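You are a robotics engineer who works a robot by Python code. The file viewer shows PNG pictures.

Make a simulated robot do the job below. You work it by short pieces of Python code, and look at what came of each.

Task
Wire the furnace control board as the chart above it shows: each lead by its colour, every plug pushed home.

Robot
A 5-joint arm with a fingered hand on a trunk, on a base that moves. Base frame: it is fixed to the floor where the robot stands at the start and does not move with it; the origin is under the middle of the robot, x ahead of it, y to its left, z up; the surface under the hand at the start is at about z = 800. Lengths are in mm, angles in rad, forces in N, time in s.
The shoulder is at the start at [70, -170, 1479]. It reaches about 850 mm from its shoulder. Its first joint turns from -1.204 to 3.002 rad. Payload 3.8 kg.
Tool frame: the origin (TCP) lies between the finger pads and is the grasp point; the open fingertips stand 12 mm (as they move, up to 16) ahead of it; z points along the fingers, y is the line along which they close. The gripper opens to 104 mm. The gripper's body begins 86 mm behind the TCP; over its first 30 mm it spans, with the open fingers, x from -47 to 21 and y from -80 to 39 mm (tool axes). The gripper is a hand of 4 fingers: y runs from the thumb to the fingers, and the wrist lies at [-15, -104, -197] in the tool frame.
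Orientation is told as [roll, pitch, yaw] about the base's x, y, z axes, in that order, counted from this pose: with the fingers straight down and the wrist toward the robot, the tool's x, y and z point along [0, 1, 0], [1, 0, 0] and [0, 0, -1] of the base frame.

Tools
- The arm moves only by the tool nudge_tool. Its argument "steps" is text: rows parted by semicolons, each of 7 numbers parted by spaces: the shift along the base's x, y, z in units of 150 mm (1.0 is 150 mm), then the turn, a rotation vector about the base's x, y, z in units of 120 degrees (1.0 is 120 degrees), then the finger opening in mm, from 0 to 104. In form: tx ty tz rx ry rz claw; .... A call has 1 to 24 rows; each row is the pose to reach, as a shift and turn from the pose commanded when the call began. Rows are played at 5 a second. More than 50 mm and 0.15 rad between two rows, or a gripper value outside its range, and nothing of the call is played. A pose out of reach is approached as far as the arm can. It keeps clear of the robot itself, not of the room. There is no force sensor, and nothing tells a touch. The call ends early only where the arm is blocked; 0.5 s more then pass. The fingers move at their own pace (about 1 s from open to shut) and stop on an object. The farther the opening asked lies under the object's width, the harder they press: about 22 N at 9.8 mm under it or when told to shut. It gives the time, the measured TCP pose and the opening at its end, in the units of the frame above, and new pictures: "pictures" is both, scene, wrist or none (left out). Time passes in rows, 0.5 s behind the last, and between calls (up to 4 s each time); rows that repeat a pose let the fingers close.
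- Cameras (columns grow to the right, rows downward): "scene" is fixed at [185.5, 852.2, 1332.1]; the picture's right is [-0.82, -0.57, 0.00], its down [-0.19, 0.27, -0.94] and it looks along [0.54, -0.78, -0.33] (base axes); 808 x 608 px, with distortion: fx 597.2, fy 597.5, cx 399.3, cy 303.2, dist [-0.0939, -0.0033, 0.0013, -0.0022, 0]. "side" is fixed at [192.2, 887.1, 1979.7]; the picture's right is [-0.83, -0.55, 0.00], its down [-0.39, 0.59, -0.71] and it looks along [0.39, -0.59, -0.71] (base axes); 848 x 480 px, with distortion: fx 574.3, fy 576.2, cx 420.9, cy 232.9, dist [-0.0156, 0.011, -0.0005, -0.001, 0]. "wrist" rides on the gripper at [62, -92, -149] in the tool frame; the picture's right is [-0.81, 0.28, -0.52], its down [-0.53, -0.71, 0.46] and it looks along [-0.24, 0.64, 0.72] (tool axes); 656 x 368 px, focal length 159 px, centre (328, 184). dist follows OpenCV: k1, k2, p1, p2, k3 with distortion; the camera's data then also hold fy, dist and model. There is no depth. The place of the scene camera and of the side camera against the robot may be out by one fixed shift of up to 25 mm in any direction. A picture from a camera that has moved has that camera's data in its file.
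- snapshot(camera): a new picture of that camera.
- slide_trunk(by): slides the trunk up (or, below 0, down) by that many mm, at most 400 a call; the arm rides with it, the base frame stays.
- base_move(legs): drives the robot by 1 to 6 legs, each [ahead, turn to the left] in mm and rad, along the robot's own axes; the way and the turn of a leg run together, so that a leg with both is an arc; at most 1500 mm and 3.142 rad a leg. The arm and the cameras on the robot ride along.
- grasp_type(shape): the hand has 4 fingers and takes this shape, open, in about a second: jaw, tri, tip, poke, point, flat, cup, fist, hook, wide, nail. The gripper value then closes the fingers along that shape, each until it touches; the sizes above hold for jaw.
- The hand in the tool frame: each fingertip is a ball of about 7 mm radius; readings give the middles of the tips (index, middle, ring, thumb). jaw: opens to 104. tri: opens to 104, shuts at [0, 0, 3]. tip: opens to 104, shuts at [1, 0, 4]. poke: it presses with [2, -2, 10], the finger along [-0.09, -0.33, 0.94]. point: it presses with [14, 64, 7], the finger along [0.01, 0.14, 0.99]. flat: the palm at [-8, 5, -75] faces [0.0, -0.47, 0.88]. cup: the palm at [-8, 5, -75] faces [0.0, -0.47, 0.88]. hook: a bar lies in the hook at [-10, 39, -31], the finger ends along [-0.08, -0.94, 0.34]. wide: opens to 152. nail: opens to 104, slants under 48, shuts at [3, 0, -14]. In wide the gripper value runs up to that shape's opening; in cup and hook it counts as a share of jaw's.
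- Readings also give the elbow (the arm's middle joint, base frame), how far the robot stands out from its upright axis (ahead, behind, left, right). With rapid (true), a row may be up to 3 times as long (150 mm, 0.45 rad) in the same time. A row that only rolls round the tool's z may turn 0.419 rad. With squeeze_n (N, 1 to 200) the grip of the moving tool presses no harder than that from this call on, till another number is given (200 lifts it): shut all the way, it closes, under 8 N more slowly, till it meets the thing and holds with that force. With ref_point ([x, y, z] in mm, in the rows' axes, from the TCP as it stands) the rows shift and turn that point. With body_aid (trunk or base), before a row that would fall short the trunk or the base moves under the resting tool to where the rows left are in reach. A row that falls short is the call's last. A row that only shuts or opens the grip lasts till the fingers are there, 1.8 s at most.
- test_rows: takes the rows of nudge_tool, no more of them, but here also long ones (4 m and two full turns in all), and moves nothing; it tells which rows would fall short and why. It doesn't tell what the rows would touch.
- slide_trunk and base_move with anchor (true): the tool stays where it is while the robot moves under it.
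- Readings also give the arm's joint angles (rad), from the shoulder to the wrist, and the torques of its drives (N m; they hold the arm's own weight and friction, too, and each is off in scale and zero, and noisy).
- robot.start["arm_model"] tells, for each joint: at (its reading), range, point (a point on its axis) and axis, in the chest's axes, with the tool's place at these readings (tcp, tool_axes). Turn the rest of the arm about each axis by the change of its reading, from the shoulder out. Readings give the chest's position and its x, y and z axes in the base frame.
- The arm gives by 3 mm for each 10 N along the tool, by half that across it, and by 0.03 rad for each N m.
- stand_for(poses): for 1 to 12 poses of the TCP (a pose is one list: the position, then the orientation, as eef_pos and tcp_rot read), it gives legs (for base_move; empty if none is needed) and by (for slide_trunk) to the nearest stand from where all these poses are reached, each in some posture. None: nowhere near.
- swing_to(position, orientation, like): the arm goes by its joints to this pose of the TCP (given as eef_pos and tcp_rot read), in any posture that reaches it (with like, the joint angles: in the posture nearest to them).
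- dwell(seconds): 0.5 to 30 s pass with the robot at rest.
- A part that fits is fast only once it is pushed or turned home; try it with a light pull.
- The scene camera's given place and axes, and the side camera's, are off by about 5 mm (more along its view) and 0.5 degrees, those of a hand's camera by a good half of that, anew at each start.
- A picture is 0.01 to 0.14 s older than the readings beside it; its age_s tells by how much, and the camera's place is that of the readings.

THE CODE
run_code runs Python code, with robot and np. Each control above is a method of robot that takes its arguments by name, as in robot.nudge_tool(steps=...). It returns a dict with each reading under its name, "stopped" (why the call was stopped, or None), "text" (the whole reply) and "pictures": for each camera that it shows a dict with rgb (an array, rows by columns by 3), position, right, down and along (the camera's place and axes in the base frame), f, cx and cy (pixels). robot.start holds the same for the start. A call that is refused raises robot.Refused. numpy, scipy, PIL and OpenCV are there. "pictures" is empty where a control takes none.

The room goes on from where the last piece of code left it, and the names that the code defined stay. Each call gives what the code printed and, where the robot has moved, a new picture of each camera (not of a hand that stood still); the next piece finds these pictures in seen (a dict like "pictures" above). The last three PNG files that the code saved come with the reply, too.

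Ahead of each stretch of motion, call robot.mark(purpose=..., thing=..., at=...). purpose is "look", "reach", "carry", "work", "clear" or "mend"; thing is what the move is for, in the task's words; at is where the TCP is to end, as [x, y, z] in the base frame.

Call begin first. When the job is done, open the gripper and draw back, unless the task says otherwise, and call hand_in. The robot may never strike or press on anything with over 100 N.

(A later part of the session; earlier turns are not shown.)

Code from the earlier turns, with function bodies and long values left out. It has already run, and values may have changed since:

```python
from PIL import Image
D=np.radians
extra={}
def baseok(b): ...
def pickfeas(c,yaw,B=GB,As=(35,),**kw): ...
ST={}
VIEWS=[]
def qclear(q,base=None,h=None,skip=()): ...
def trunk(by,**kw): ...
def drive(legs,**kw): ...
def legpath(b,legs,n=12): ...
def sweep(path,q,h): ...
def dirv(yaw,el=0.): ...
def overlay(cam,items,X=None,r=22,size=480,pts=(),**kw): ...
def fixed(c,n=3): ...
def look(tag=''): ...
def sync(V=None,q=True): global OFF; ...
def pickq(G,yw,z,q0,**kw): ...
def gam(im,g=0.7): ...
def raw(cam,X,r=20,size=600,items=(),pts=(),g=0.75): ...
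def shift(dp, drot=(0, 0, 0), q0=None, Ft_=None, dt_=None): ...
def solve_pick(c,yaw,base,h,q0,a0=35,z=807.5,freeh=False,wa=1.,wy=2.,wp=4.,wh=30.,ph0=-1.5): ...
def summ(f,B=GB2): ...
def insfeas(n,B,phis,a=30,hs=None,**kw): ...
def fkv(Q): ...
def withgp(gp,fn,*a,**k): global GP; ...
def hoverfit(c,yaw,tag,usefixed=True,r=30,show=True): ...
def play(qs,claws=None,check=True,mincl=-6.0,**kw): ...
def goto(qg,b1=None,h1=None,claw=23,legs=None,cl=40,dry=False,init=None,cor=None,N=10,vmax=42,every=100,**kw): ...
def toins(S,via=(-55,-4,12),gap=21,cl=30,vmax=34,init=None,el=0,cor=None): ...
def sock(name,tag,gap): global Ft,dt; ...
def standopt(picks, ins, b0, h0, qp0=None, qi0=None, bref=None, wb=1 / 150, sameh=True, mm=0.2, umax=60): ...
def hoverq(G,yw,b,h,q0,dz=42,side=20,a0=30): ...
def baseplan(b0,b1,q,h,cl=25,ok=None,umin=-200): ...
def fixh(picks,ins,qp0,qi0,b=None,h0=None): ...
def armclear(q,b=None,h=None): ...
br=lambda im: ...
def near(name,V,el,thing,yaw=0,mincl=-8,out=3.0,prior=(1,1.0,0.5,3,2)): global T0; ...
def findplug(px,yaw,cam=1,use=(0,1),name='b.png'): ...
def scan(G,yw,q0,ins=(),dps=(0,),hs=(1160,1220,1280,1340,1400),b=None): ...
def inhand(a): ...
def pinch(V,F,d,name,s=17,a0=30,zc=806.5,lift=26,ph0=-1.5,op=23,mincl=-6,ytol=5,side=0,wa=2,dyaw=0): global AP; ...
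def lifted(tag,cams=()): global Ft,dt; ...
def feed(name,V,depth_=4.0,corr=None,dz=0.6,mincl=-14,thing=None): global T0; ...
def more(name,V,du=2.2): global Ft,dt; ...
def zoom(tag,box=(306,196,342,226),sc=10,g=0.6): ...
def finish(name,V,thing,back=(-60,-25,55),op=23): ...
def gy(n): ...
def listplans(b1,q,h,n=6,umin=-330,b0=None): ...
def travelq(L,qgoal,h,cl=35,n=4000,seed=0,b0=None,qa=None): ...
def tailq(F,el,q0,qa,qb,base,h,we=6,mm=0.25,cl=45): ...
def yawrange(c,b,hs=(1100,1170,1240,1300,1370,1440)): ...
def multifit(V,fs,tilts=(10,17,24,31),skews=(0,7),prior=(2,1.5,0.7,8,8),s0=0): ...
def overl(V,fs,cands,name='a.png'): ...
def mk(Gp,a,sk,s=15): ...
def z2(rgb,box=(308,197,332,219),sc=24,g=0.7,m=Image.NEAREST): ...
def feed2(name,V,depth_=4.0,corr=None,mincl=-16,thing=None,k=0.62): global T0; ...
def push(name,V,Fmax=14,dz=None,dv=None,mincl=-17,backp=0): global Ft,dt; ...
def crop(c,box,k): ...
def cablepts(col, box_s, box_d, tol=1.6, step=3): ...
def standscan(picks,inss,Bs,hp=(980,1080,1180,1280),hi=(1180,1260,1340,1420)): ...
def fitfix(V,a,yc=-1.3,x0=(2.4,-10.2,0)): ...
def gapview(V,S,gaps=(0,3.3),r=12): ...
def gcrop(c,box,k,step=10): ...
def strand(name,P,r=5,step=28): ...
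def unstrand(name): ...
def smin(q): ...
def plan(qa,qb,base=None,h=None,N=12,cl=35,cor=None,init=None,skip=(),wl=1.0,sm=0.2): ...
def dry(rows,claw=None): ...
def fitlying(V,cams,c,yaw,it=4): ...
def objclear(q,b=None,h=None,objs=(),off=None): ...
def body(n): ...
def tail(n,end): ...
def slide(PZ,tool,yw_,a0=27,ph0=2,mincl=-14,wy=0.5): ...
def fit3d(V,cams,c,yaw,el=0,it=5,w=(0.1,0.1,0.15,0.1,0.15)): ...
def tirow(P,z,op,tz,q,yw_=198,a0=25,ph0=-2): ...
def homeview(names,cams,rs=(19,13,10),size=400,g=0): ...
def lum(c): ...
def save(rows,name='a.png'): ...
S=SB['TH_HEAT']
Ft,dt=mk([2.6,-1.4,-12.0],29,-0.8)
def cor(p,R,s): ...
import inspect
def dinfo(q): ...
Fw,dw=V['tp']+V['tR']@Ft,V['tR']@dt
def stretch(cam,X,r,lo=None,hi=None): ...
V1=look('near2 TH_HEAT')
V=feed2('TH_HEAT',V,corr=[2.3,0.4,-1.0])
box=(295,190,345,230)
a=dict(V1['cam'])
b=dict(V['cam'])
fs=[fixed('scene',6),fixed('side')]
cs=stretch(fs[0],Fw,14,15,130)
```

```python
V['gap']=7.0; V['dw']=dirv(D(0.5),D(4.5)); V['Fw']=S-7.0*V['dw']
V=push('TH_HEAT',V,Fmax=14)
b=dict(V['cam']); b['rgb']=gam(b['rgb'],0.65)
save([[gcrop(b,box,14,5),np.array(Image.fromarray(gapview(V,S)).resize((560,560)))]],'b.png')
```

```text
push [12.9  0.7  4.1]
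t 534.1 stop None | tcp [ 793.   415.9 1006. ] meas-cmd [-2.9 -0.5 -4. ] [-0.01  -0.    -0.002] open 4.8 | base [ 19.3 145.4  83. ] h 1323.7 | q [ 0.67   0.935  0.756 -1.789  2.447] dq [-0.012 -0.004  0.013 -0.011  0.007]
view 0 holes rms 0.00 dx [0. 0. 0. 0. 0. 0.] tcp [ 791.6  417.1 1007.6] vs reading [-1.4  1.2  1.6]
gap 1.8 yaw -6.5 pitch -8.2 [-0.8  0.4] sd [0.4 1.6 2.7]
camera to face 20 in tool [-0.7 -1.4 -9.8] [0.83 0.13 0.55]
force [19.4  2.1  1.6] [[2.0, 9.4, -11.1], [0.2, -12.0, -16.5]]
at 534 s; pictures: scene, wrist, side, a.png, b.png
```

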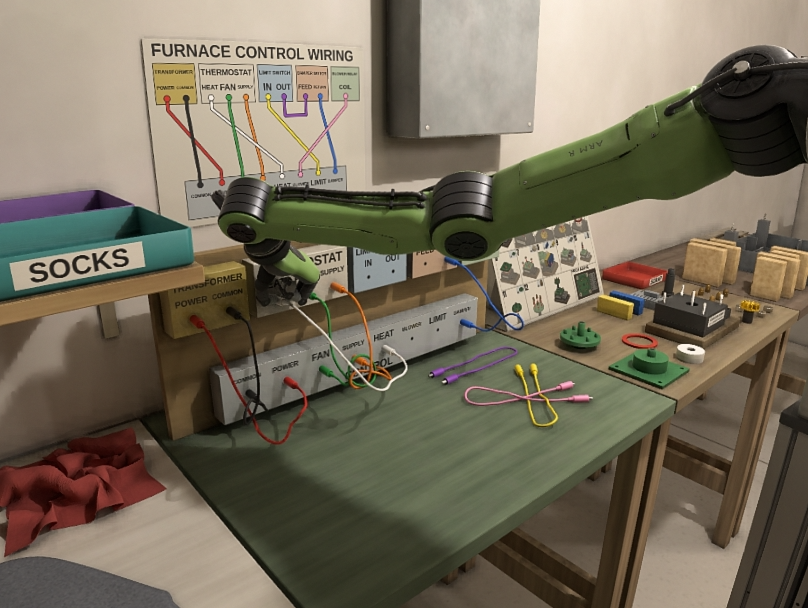

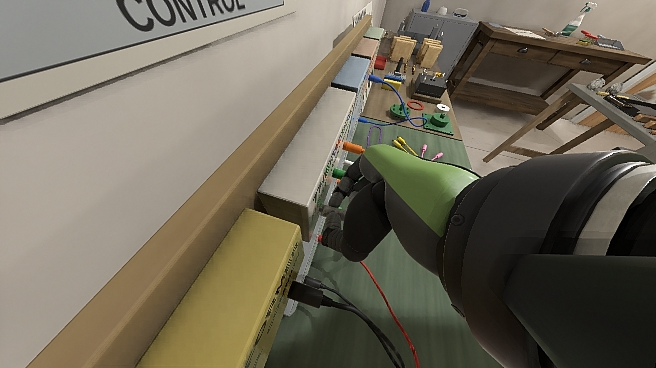

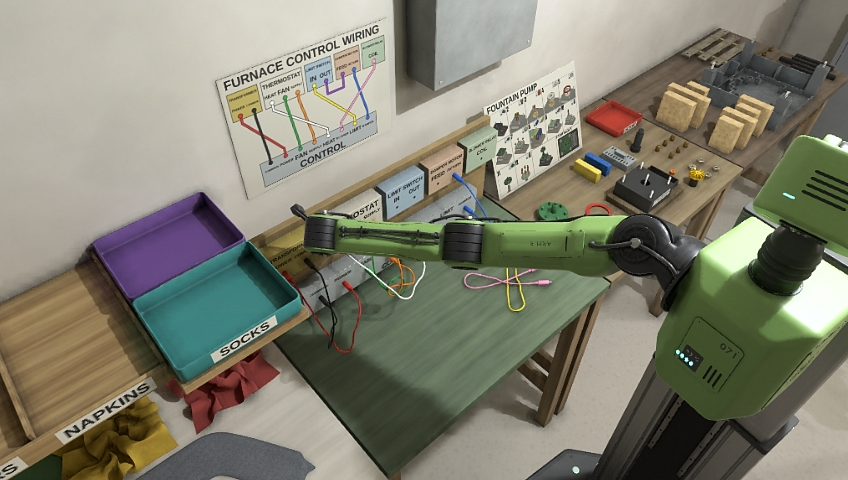

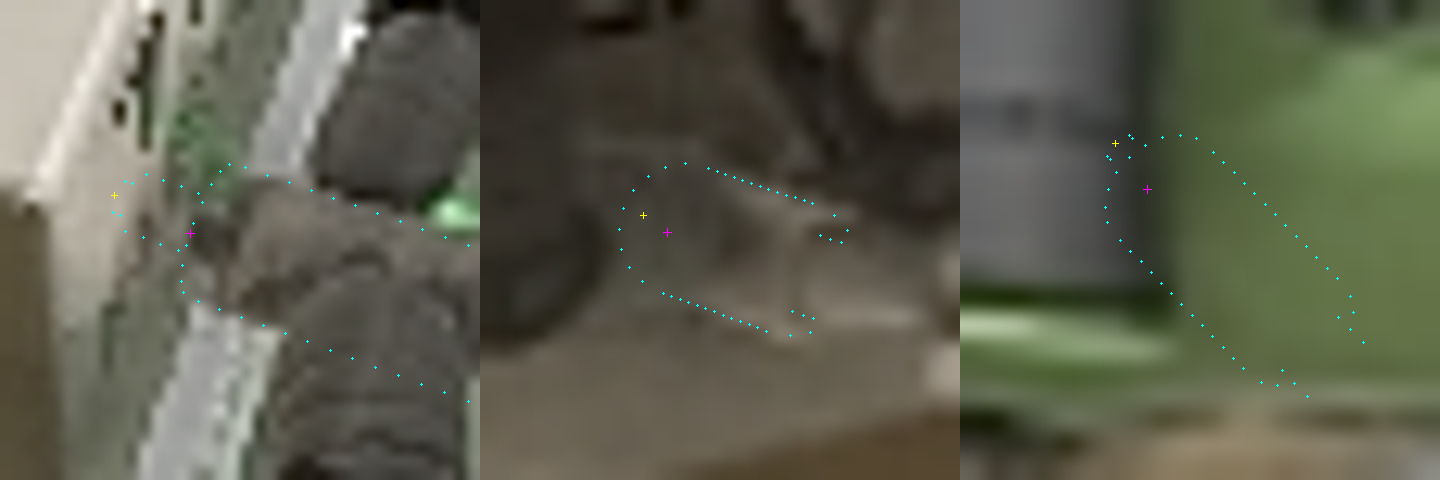

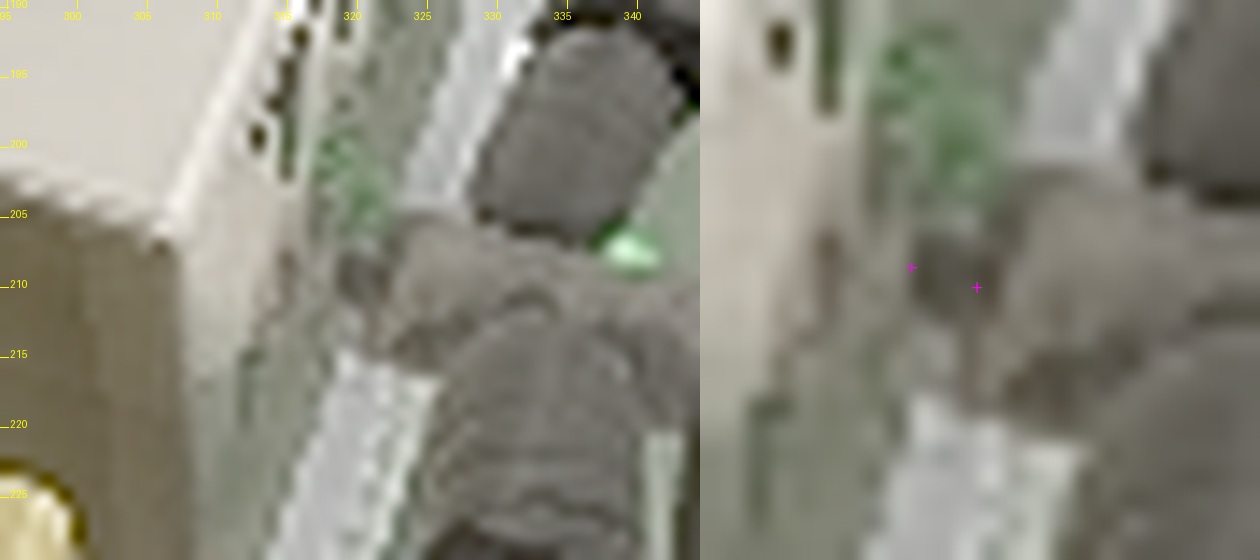

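```python
fs=[fixed('scene',8),fixed('side')]
cs=stretch(fs[0],Fw,14,25,130)
U1=np.array([1.,0,0])
save([[overlay(cs,[(S-[3.5,0,0],U1)],X=S-[15,0,0],r=20,size=600,pts=[S]),overlay(cs,[],X=S-[15,0,0],r=20,size=600,pts=[])]],'a.png')
q=np.array(ST['q']) if 'q' in ST else None
print(qclear(q), qclear(q,skip=tuple(k for k in extra if k.startswith('green'))))
print([ (k,np.round(v)) for k,v in extra.items() if '#' not in k][:3])
for Vv in VIEWS[-60:]:
    if 'f' in Vv: print(Vv.get('tag'),Vv['f'],round(Vv['gap'],1),Vv['dw'].round(2))
```

```text
((1.4, 10, 'green#0'), 255) ((3.6, 10, 'TH_FAN'), 255)
[('C_POWER', array([765., 803., 397., 411., 856., 870.])), ('T_POWER', array([ 765.,  803.,  546.,  560., 1006., 1020.])), ('C_COMMON', array([765., 803., 469., 483., 856., 870.]))]
feed C_FAN [ 5.  -0.5  0.3] 5.3 [0.99 0.01 0.12]
push C_FAN [11.9  1.4  2. ] 0.4 [0.99 0.1  0.07]
feed TH_FAN [3.6 0.3 0.6] 6.6 [1.   0.01 0.05]
push TH_FAN [ 9.6 -0.1  0.4] 1.1 [ 1.   -0.05 -0.02]
more TH_FAN [12.7 -0.1  2.1] -1.4 [1.   0.02 0.01]
feed C_HEAT [4.4 0.4 0.5] 5.3 [ 1.   -0.01 -0.05]
push C_HEAT [13.   1.8  0.6] 1.4 [ 0.99 -0.07 -0.08]
more C_HEAT [11.1  2.5  0. ] 0.6 [ 1.   -0.09 -0.03]
feed C_SUPPLY [6.  0.4 0.7] 6.7 [1.   0.01 0.09]
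push C_SUPPLY [16.5  2.5  2. ] 0.5 [1.   0.04 0.02]
feed TH_SUPPLY [5.9 0.8 0.8] 6.3 [ 1.   -0.02  0.07]
push TH_SUPPLY [12.5  3.   2. ] 0.3 [ 1.    0.04 -0.02]
feed TH_HEAT [ 3.3  1.4 -0.4] 7.0 [1.   0.01 0.08]
push TH_HEAT [19.4  2.1  1.6] 1.8 [ 0.98 -0.11 -0.14]
at 534 s; pictures: a.png
```

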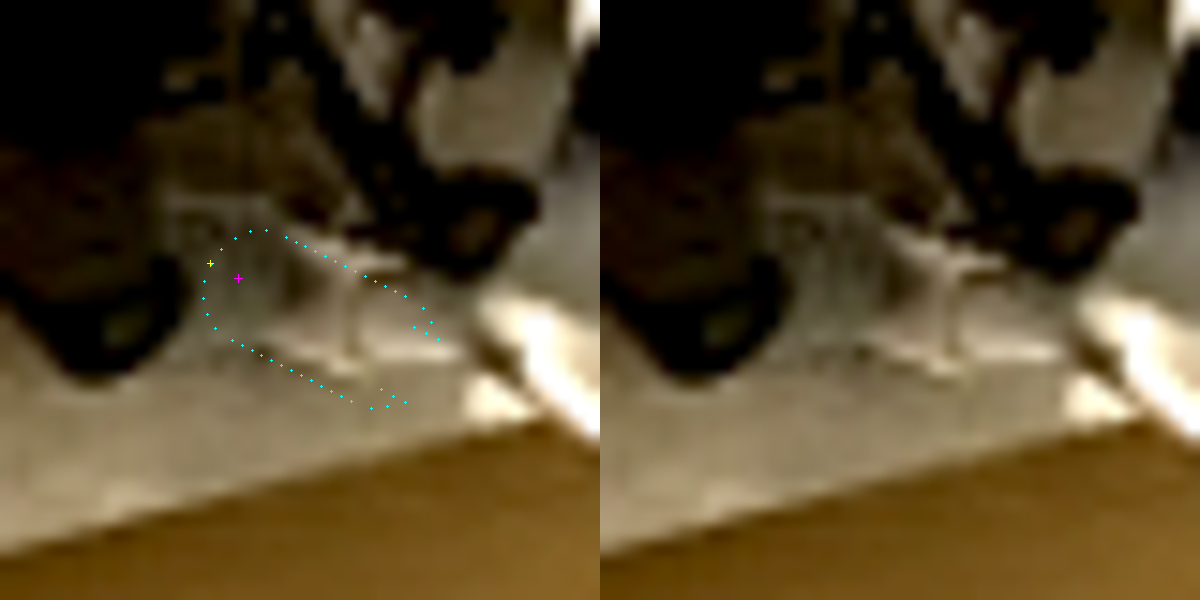

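```python
play([shift(np.array([0.3,0,-1.5])),shift(np.array([1.5,0,-2.6]))],mincl=-17,squeeze_n=200)
V=sock('TH_HEAT','more',0.5)
b=dict(V['cam']); b['rgb']=gam(b['rgb'],0.65)
fs=[fixed('scene',6),fixed('side')]; cs=stretch(fs[0],Fw,14,25,130)
save([[gcrop(b,box,14,5),np.array(Image.fromarray(gapview(V,S)).resize((560,560))),overlay(cs,[(S-[0.3,0,0],U1)],X=S-[15,0,0],r=20,size=560,pts=[S])]],'b.png')
```

```text
t 534.7 stop None | tcp [ 796.4  417.2 1005.4] meas-cmd [-1.1  1.  -2. ] [-0.003 -0.001 -0.003] open 4.9 | base [ 19.3 145.5  83. ] h 1323.8 | q [ 0.681  0.935  0.733 -1.768  2.449] dq [-0.005 -0.003  0.005 -0.005  0.008]
view 0 holes rms 0.00 dx [0. 0. 0. 0. 0. 0.] tcp [ 795.1  417.3 1006.3] vs reading [-1.3  0.1  0.9]
gap 0.6 yaw -1.4 pitch -3.6 [-0.1  0. ] sd [0.4 1.7 2.3]
camera to face 16 in tool [ -3.1  -0.5 -10.6] [0.87 0.03 0.49]
force [13.3  2.6 -1.9] [[2.0, 9.4, -11.1], [1.6, -12.6, -16.1]]
at 535 s; pictures: scene, wrist, side, a.png, b.png
```

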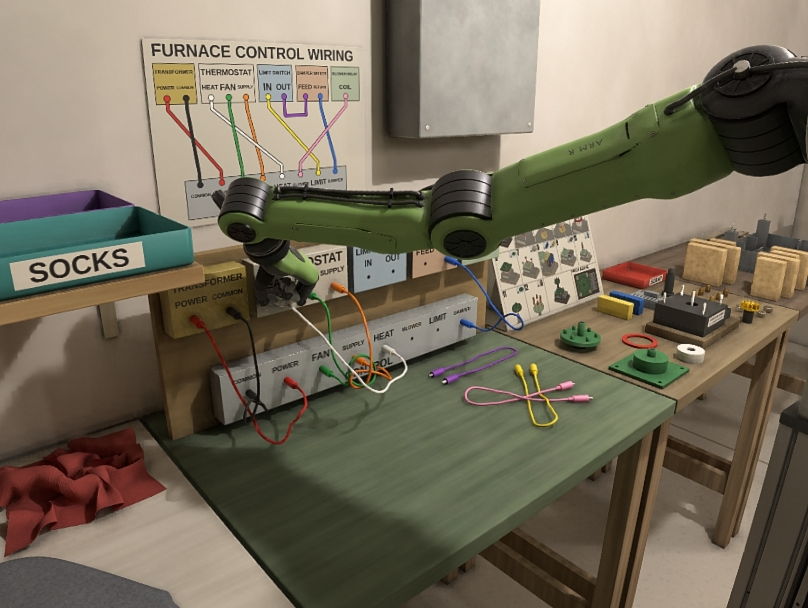

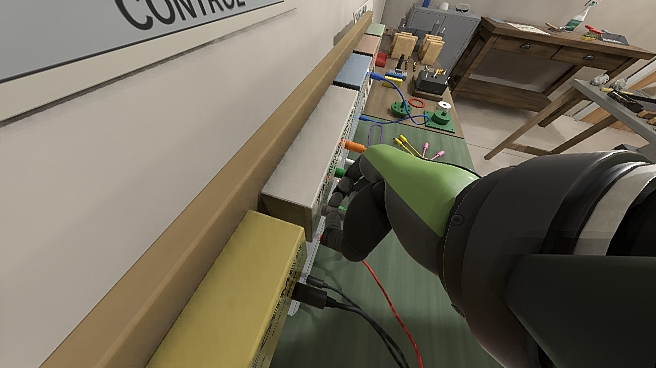

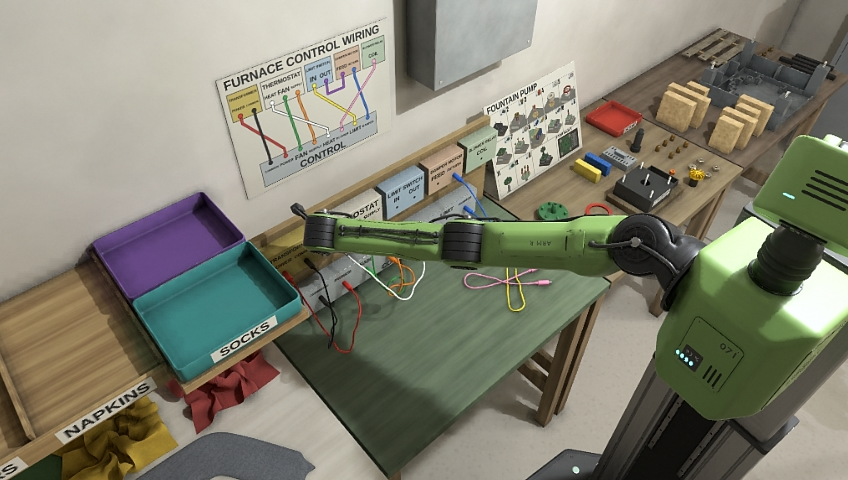

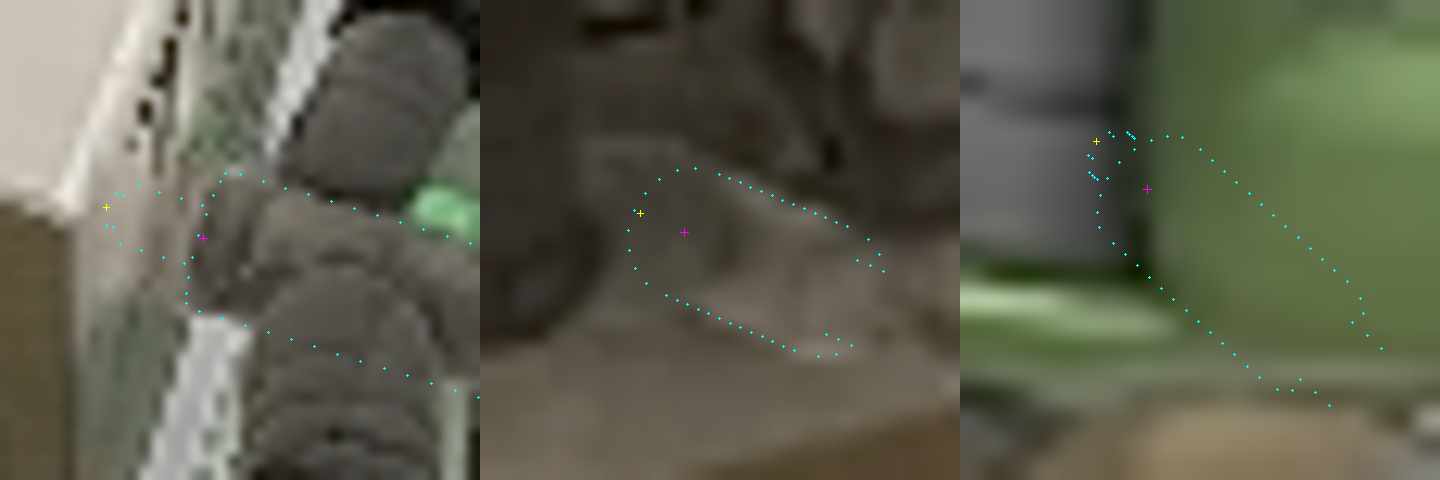

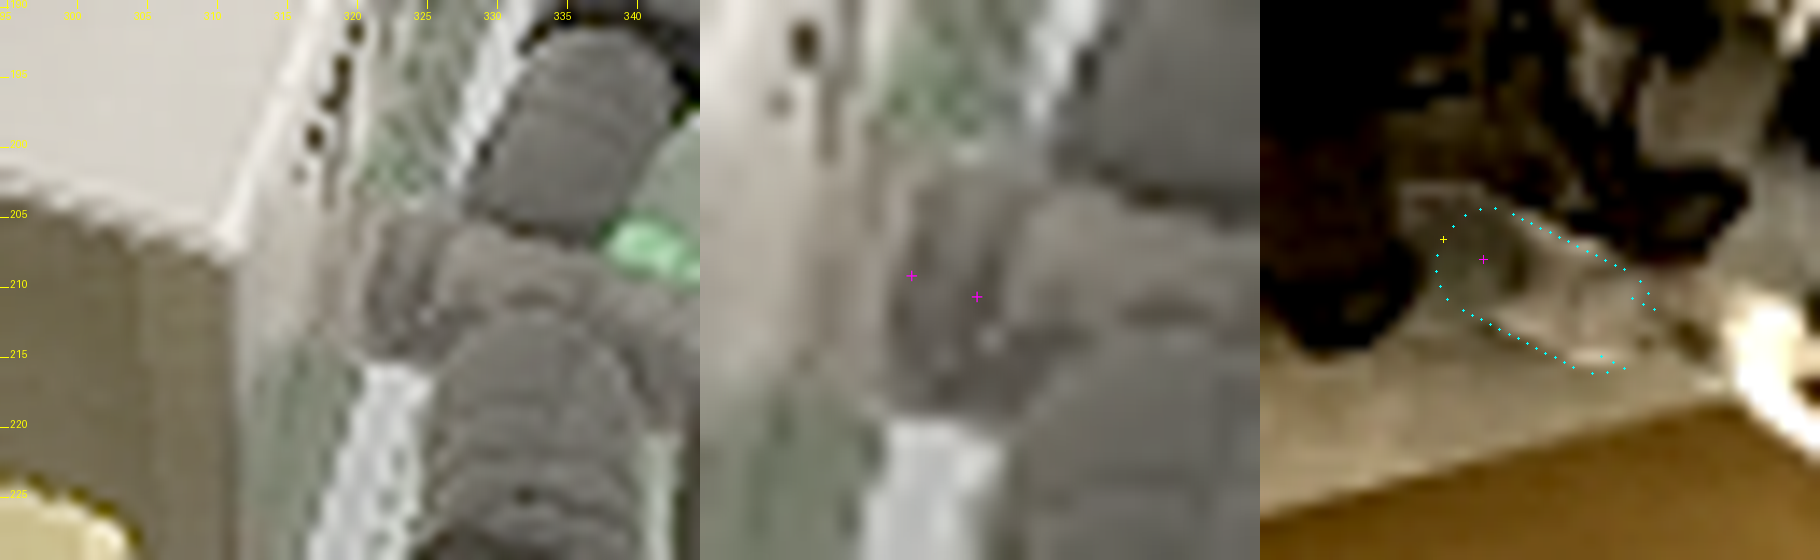

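```python
V=finish('TH_HEAT',V,'white lead: plug in THERMOSTAT HEAT',back=(-70,-5,60))
```

```text
t 535.8 stop None | tcp [ 791.2  415.2 1004.3] meas-cmd [ 0.5 -0.8  1.1] [ 0.004 -0.005  0.   ] open 5.7 | base [ 21.9 146.6  83. ] h 1323.3 | q [ 0.649  0.932  0.777 -1.799  2.454] dq [-0.001  0.001 -0.001  0.007  0.002]
view 0 holes rms 0.00 dx [0. 0. 0. 0. 0. 0.] tcp [ 791.2  416.9 1003.5] vs reading [-0.1  1.7 -0.8]
gap 0.8 yaw -5.7 pitch -1.3 [0.9 0.1] sd [0.3 1.6 2.5]
pull force [-2.6  1.2 -3.5]
t 539.0 stop None | tcp [ 723.9  407.7 1060.9] meas-cmd [-2.8  1.   0.6] [ 0.005 -0.008  0.007] open 24.2 | base [ 22.  146.4  83. ] h 1323.3 | q [-0.265  1.21   1.792 -1.873  2.869] dq [-0.014  0.006  0.012 -0.001  0.016]
view 1 holes rms 0.02 dx [-0.431 -0.126 -0.108  0.     0.    -0.001] tcp [ 723.8  406.8 1060.8] vs reading [-0.1 -0.8 -0.1]
gap 0.1 yaw -1.5 pitch 3.5 [0.5 0.2] sd [0.7 0.9 1.7]
camera to face 212 in tool [-6.3 11.1 80.1] [0.46 0.51 0.73]
at 539 s; pictures: scene, wrist, side, a.png
```

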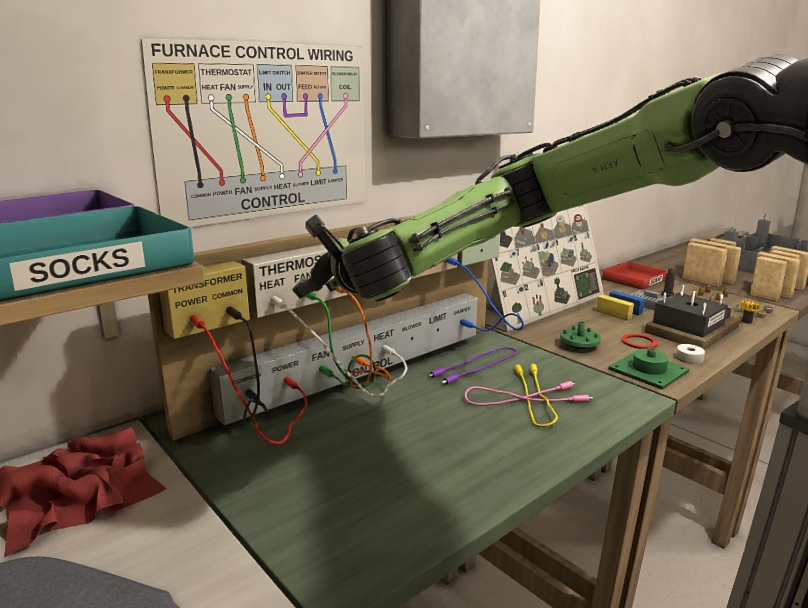

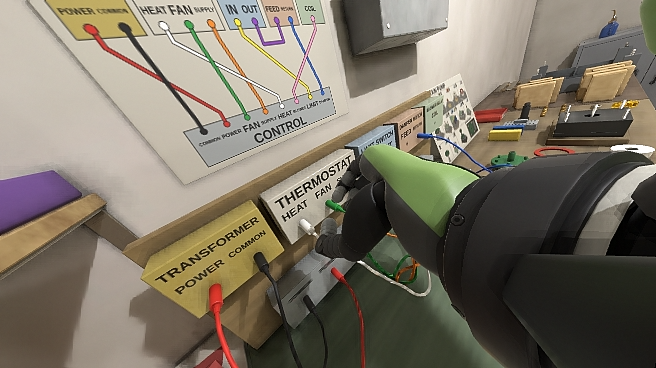

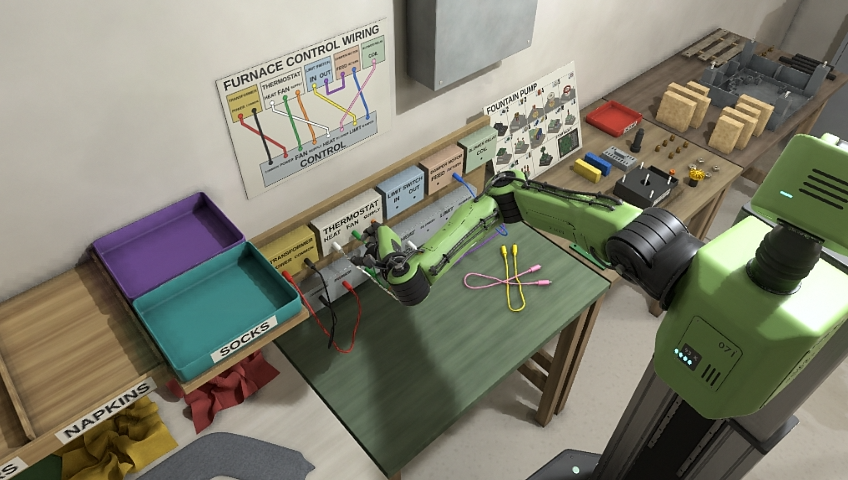

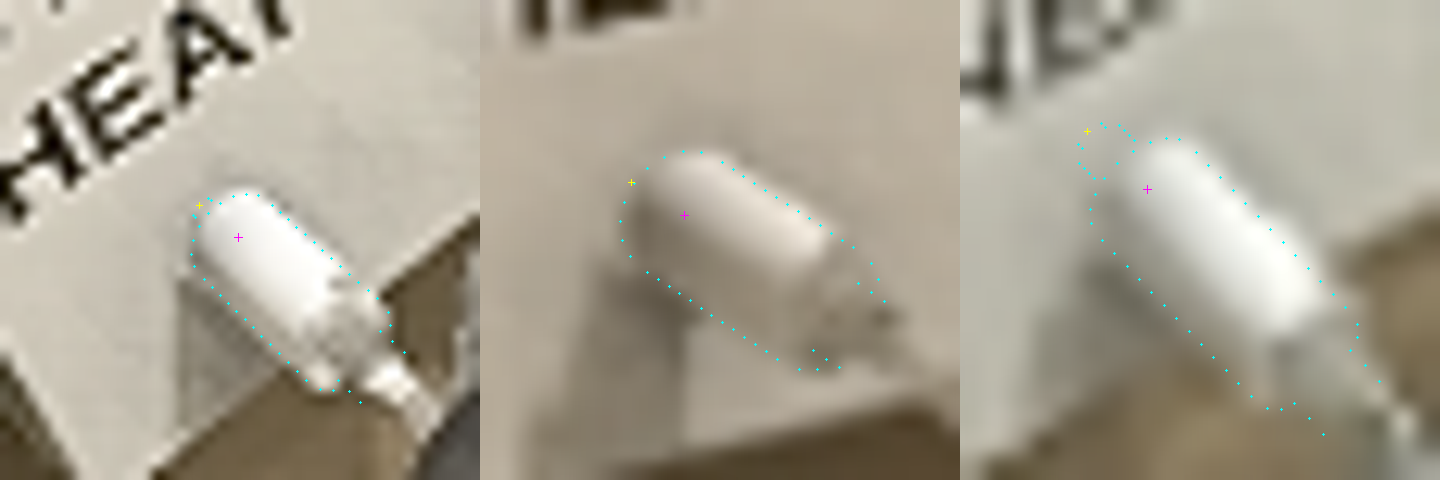

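```python
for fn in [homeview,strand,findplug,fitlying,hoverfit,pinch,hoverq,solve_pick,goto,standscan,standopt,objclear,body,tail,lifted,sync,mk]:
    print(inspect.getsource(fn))
fs=[fixed('scene',6),fixed('side',6)]
save([[gcrop(fs[0],(340,290,620,450),5,20)],[gcrop(fs[1],(330,170,610,330),5,20)]],'b.png')
```

```text
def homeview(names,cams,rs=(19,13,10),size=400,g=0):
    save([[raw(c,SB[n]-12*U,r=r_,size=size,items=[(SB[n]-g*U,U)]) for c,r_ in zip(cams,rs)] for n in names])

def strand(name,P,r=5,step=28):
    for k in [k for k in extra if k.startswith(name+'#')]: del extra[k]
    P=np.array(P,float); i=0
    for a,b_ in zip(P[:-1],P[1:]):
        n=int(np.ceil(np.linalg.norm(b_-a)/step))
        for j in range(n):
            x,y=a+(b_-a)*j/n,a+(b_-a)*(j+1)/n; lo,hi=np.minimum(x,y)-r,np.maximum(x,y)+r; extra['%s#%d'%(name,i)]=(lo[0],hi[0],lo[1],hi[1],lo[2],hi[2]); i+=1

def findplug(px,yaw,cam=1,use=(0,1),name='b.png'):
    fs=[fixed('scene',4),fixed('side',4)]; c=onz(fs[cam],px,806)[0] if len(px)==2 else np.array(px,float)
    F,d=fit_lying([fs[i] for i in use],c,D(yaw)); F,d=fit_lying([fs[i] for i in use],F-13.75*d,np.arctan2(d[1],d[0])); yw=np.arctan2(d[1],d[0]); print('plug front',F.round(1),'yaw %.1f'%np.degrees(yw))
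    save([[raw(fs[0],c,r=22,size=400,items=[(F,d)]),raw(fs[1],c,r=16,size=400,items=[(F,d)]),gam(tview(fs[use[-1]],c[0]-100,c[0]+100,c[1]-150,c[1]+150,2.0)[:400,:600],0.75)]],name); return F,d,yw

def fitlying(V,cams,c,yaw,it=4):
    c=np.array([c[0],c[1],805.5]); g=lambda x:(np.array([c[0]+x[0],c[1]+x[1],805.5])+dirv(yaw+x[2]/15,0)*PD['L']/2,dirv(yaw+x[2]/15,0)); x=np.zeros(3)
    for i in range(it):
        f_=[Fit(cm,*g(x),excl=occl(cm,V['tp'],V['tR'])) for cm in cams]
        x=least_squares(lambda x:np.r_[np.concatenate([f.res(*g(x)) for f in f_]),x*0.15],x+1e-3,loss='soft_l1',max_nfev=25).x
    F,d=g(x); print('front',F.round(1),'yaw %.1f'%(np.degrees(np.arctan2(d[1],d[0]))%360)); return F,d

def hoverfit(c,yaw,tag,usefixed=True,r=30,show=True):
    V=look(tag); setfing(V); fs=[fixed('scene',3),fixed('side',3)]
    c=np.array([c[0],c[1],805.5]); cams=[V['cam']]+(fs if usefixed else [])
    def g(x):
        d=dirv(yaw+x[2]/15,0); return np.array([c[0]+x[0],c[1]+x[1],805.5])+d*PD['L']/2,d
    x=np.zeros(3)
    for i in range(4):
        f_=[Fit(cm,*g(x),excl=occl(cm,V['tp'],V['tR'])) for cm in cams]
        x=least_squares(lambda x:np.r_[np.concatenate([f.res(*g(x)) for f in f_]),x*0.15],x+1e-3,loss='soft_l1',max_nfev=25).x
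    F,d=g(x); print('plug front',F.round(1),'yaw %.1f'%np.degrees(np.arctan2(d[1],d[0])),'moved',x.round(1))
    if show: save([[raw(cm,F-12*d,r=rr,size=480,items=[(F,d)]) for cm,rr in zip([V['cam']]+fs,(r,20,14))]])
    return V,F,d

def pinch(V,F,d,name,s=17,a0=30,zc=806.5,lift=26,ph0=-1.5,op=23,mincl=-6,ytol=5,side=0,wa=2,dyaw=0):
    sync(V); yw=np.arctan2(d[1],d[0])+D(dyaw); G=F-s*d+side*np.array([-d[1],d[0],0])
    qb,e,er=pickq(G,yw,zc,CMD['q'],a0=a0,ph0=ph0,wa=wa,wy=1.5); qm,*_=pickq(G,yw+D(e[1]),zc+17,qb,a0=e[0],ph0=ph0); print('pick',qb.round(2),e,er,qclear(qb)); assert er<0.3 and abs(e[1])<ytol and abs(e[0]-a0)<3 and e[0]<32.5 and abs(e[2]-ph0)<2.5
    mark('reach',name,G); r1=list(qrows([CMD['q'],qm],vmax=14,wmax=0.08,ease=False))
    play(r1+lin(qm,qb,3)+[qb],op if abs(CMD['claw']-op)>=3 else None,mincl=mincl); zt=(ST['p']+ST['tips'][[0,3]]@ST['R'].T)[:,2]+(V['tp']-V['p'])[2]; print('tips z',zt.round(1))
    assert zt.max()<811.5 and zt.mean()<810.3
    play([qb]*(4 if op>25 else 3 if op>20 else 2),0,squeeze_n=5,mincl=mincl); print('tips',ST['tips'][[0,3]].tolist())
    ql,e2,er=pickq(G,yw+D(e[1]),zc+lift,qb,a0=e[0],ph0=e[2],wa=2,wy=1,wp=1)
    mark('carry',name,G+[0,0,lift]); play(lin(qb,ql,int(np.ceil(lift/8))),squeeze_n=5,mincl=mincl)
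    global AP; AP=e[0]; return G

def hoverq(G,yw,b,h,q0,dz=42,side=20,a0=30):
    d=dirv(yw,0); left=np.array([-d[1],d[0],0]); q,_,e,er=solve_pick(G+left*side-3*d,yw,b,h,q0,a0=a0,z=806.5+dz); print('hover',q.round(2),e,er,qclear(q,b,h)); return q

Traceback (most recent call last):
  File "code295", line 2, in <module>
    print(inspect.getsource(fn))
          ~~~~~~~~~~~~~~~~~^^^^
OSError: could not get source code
at 539 s; pictures: none, as the robot has not moved
```

```python
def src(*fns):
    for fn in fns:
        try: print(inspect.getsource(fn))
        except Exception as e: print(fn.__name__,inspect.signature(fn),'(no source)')
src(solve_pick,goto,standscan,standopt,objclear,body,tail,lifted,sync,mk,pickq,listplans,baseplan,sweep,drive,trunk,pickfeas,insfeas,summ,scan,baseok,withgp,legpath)
fs=[fixed('scene',6),fixed('side',6)]
save([[gcrop(fs[0],(340,290,620,450),5,20)],[gcrop(fs[1],(330,170,610,330),5,20)]],'b.png')
```

```text
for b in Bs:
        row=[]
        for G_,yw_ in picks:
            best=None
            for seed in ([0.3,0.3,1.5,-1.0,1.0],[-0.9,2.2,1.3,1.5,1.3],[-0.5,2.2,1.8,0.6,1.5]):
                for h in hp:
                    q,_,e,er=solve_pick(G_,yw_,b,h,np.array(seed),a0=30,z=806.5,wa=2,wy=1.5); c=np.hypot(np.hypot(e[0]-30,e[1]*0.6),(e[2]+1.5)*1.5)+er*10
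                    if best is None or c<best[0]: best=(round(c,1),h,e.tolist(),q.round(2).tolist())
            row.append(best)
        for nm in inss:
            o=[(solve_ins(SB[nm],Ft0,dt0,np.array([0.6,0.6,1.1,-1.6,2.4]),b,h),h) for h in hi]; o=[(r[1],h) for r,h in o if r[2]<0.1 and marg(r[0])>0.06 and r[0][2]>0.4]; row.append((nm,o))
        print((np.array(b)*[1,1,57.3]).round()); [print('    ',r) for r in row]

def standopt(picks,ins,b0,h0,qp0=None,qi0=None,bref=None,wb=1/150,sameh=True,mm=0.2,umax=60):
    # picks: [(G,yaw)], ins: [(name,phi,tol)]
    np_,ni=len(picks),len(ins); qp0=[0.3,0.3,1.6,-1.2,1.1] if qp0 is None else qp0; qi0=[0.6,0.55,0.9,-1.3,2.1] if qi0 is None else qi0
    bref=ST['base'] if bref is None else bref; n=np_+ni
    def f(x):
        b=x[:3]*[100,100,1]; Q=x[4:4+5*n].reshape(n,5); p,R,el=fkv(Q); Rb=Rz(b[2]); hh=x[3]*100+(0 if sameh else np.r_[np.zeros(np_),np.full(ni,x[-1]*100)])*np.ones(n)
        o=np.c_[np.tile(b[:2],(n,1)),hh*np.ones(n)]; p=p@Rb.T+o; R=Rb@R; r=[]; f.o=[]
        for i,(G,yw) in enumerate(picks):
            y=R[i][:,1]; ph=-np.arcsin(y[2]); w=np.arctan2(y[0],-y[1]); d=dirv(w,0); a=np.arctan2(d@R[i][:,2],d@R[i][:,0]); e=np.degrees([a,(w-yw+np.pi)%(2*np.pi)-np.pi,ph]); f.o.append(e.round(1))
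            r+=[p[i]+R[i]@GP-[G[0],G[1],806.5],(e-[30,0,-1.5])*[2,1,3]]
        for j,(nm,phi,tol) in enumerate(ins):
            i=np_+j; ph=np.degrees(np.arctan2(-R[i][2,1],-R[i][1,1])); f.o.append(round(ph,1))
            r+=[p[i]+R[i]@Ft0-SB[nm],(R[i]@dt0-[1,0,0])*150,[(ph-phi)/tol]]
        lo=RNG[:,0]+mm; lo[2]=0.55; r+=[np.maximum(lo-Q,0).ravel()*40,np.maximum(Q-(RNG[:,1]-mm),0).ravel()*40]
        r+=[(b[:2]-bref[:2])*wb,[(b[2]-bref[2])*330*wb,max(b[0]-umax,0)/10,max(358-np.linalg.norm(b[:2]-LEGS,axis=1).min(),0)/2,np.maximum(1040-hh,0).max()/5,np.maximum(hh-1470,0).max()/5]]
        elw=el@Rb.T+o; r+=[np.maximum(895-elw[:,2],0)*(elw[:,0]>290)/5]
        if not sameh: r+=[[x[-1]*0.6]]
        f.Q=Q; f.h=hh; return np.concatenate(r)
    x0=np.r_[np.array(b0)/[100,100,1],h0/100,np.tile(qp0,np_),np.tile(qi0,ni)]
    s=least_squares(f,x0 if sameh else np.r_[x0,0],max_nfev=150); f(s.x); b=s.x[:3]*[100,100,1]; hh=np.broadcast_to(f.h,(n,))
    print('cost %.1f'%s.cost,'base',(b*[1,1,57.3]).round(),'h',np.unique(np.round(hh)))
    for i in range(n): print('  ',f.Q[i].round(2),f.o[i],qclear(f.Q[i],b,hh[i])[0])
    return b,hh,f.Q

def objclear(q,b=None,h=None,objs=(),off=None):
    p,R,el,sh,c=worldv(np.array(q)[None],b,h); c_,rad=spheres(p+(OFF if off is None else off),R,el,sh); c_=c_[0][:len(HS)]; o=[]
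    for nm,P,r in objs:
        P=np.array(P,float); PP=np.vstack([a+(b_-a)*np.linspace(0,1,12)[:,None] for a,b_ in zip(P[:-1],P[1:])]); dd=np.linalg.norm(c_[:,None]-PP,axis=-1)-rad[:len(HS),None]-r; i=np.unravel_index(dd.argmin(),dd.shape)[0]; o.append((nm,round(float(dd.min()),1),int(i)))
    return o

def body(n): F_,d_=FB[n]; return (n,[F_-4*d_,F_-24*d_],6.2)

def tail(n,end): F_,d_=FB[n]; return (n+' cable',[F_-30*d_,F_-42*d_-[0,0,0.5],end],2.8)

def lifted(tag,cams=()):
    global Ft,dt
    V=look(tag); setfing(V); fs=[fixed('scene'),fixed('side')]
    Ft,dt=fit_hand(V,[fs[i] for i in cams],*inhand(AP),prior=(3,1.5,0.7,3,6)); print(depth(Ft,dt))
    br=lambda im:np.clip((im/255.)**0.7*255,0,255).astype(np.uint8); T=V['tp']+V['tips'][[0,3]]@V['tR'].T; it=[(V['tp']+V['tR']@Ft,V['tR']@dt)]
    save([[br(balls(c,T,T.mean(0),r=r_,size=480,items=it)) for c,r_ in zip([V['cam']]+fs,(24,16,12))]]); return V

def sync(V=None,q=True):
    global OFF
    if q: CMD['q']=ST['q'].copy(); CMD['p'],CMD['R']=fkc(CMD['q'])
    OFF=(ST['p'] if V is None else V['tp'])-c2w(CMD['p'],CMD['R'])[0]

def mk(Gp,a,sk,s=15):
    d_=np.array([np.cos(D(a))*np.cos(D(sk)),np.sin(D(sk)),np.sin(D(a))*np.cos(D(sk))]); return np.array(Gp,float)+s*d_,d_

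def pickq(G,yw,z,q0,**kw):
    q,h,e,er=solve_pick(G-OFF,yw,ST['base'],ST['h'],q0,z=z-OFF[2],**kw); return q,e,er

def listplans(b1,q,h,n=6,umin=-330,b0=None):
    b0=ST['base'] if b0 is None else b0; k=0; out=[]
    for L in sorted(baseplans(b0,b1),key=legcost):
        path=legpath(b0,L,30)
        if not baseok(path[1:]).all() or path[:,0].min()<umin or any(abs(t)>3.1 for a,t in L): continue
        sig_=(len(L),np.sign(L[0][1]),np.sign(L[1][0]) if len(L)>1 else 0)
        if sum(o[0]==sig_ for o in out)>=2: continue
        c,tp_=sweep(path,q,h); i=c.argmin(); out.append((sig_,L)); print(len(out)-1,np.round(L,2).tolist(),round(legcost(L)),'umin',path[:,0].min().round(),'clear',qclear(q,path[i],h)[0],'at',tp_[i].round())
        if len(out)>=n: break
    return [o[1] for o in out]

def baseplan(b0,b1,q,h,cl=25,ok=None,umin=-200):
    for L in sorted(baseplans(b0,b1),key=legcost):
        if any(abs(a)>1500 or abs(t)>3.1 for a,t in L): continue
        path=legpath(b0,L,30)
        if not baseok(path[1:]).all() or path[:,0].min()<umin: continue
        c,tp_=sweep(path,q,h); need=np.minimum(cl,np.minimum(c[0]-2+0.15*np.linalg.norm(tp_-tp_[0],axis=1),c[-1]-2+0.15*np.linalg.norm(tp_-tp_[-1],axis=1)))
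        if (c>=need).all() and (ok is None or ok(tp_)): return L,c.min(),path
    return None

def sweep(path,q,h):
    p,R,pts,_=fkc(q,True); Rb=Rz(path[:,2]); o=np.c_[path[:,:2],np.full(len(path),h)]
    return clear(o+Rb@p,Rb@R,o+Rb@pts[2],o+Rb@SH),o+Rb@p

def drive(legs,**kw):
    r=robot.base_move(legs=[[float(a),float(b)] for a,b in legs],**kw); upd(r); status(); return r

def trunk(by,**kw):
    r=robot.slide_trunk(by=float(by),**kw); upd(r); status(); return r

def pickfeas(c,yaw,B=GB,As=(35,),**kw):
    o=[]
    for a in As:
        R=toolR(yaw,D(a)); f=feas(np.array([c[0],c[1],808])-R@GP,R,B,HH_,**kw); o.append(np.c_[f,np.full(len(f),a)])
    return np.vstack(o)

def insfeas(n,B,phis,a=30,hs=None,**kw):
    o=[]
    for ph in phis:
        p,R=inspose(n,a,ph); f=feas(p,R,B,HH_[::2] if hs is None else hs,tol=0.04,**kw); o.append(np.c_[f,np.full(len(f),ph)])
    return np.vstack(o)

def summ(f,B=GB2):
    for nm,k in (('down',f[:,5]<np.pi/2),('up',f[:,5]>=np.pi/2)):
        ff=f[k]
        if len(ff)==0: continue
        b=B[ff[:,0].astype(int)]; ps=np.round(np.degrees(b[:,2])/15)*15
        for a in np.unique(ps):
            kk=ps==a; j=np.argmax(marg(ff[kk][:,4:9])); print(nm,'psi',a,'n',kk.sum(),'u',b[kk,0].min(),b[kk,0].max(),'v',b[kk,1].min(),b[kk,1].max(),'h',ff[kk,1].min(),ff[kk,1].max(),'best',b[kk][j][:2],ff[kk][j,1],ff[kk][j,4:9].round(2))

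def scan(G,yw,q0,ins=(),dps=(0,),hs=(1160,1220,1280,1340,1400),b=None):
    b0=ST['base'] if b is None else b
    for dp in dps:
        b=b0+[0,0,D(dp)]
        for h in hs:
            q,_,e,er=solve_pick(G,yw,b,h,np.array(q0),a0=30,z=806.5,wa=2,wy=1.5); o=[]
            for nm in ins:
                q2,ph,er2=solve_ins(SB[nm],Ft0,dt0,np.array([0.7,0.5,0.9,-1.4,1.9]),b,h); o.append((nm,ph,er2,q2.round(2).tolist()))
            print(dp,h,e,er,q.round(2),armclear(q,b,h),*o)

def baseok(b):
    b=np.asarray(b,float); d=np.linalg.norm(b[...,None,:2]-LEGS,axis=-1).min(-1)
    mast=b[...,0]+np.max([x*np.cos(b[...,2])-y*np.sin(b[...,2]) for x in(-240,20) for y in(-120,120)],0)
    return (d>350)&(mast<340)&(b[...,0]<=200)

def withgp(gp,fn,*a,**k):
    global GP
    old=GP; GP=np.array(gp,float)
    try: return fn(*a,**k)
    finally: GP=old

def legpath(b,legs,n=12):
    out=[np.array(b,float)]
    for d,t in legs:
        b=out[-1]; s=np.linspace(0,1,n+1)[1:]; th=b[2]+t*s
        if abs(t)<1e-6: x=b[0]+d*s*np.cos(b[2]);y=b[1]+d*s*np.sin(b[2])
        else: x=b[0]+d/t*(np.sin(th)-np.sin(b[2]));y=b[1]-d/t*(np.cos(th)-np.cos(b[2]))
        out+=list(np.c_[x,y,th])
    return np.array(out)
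at 539 s; pictures: b.png
```

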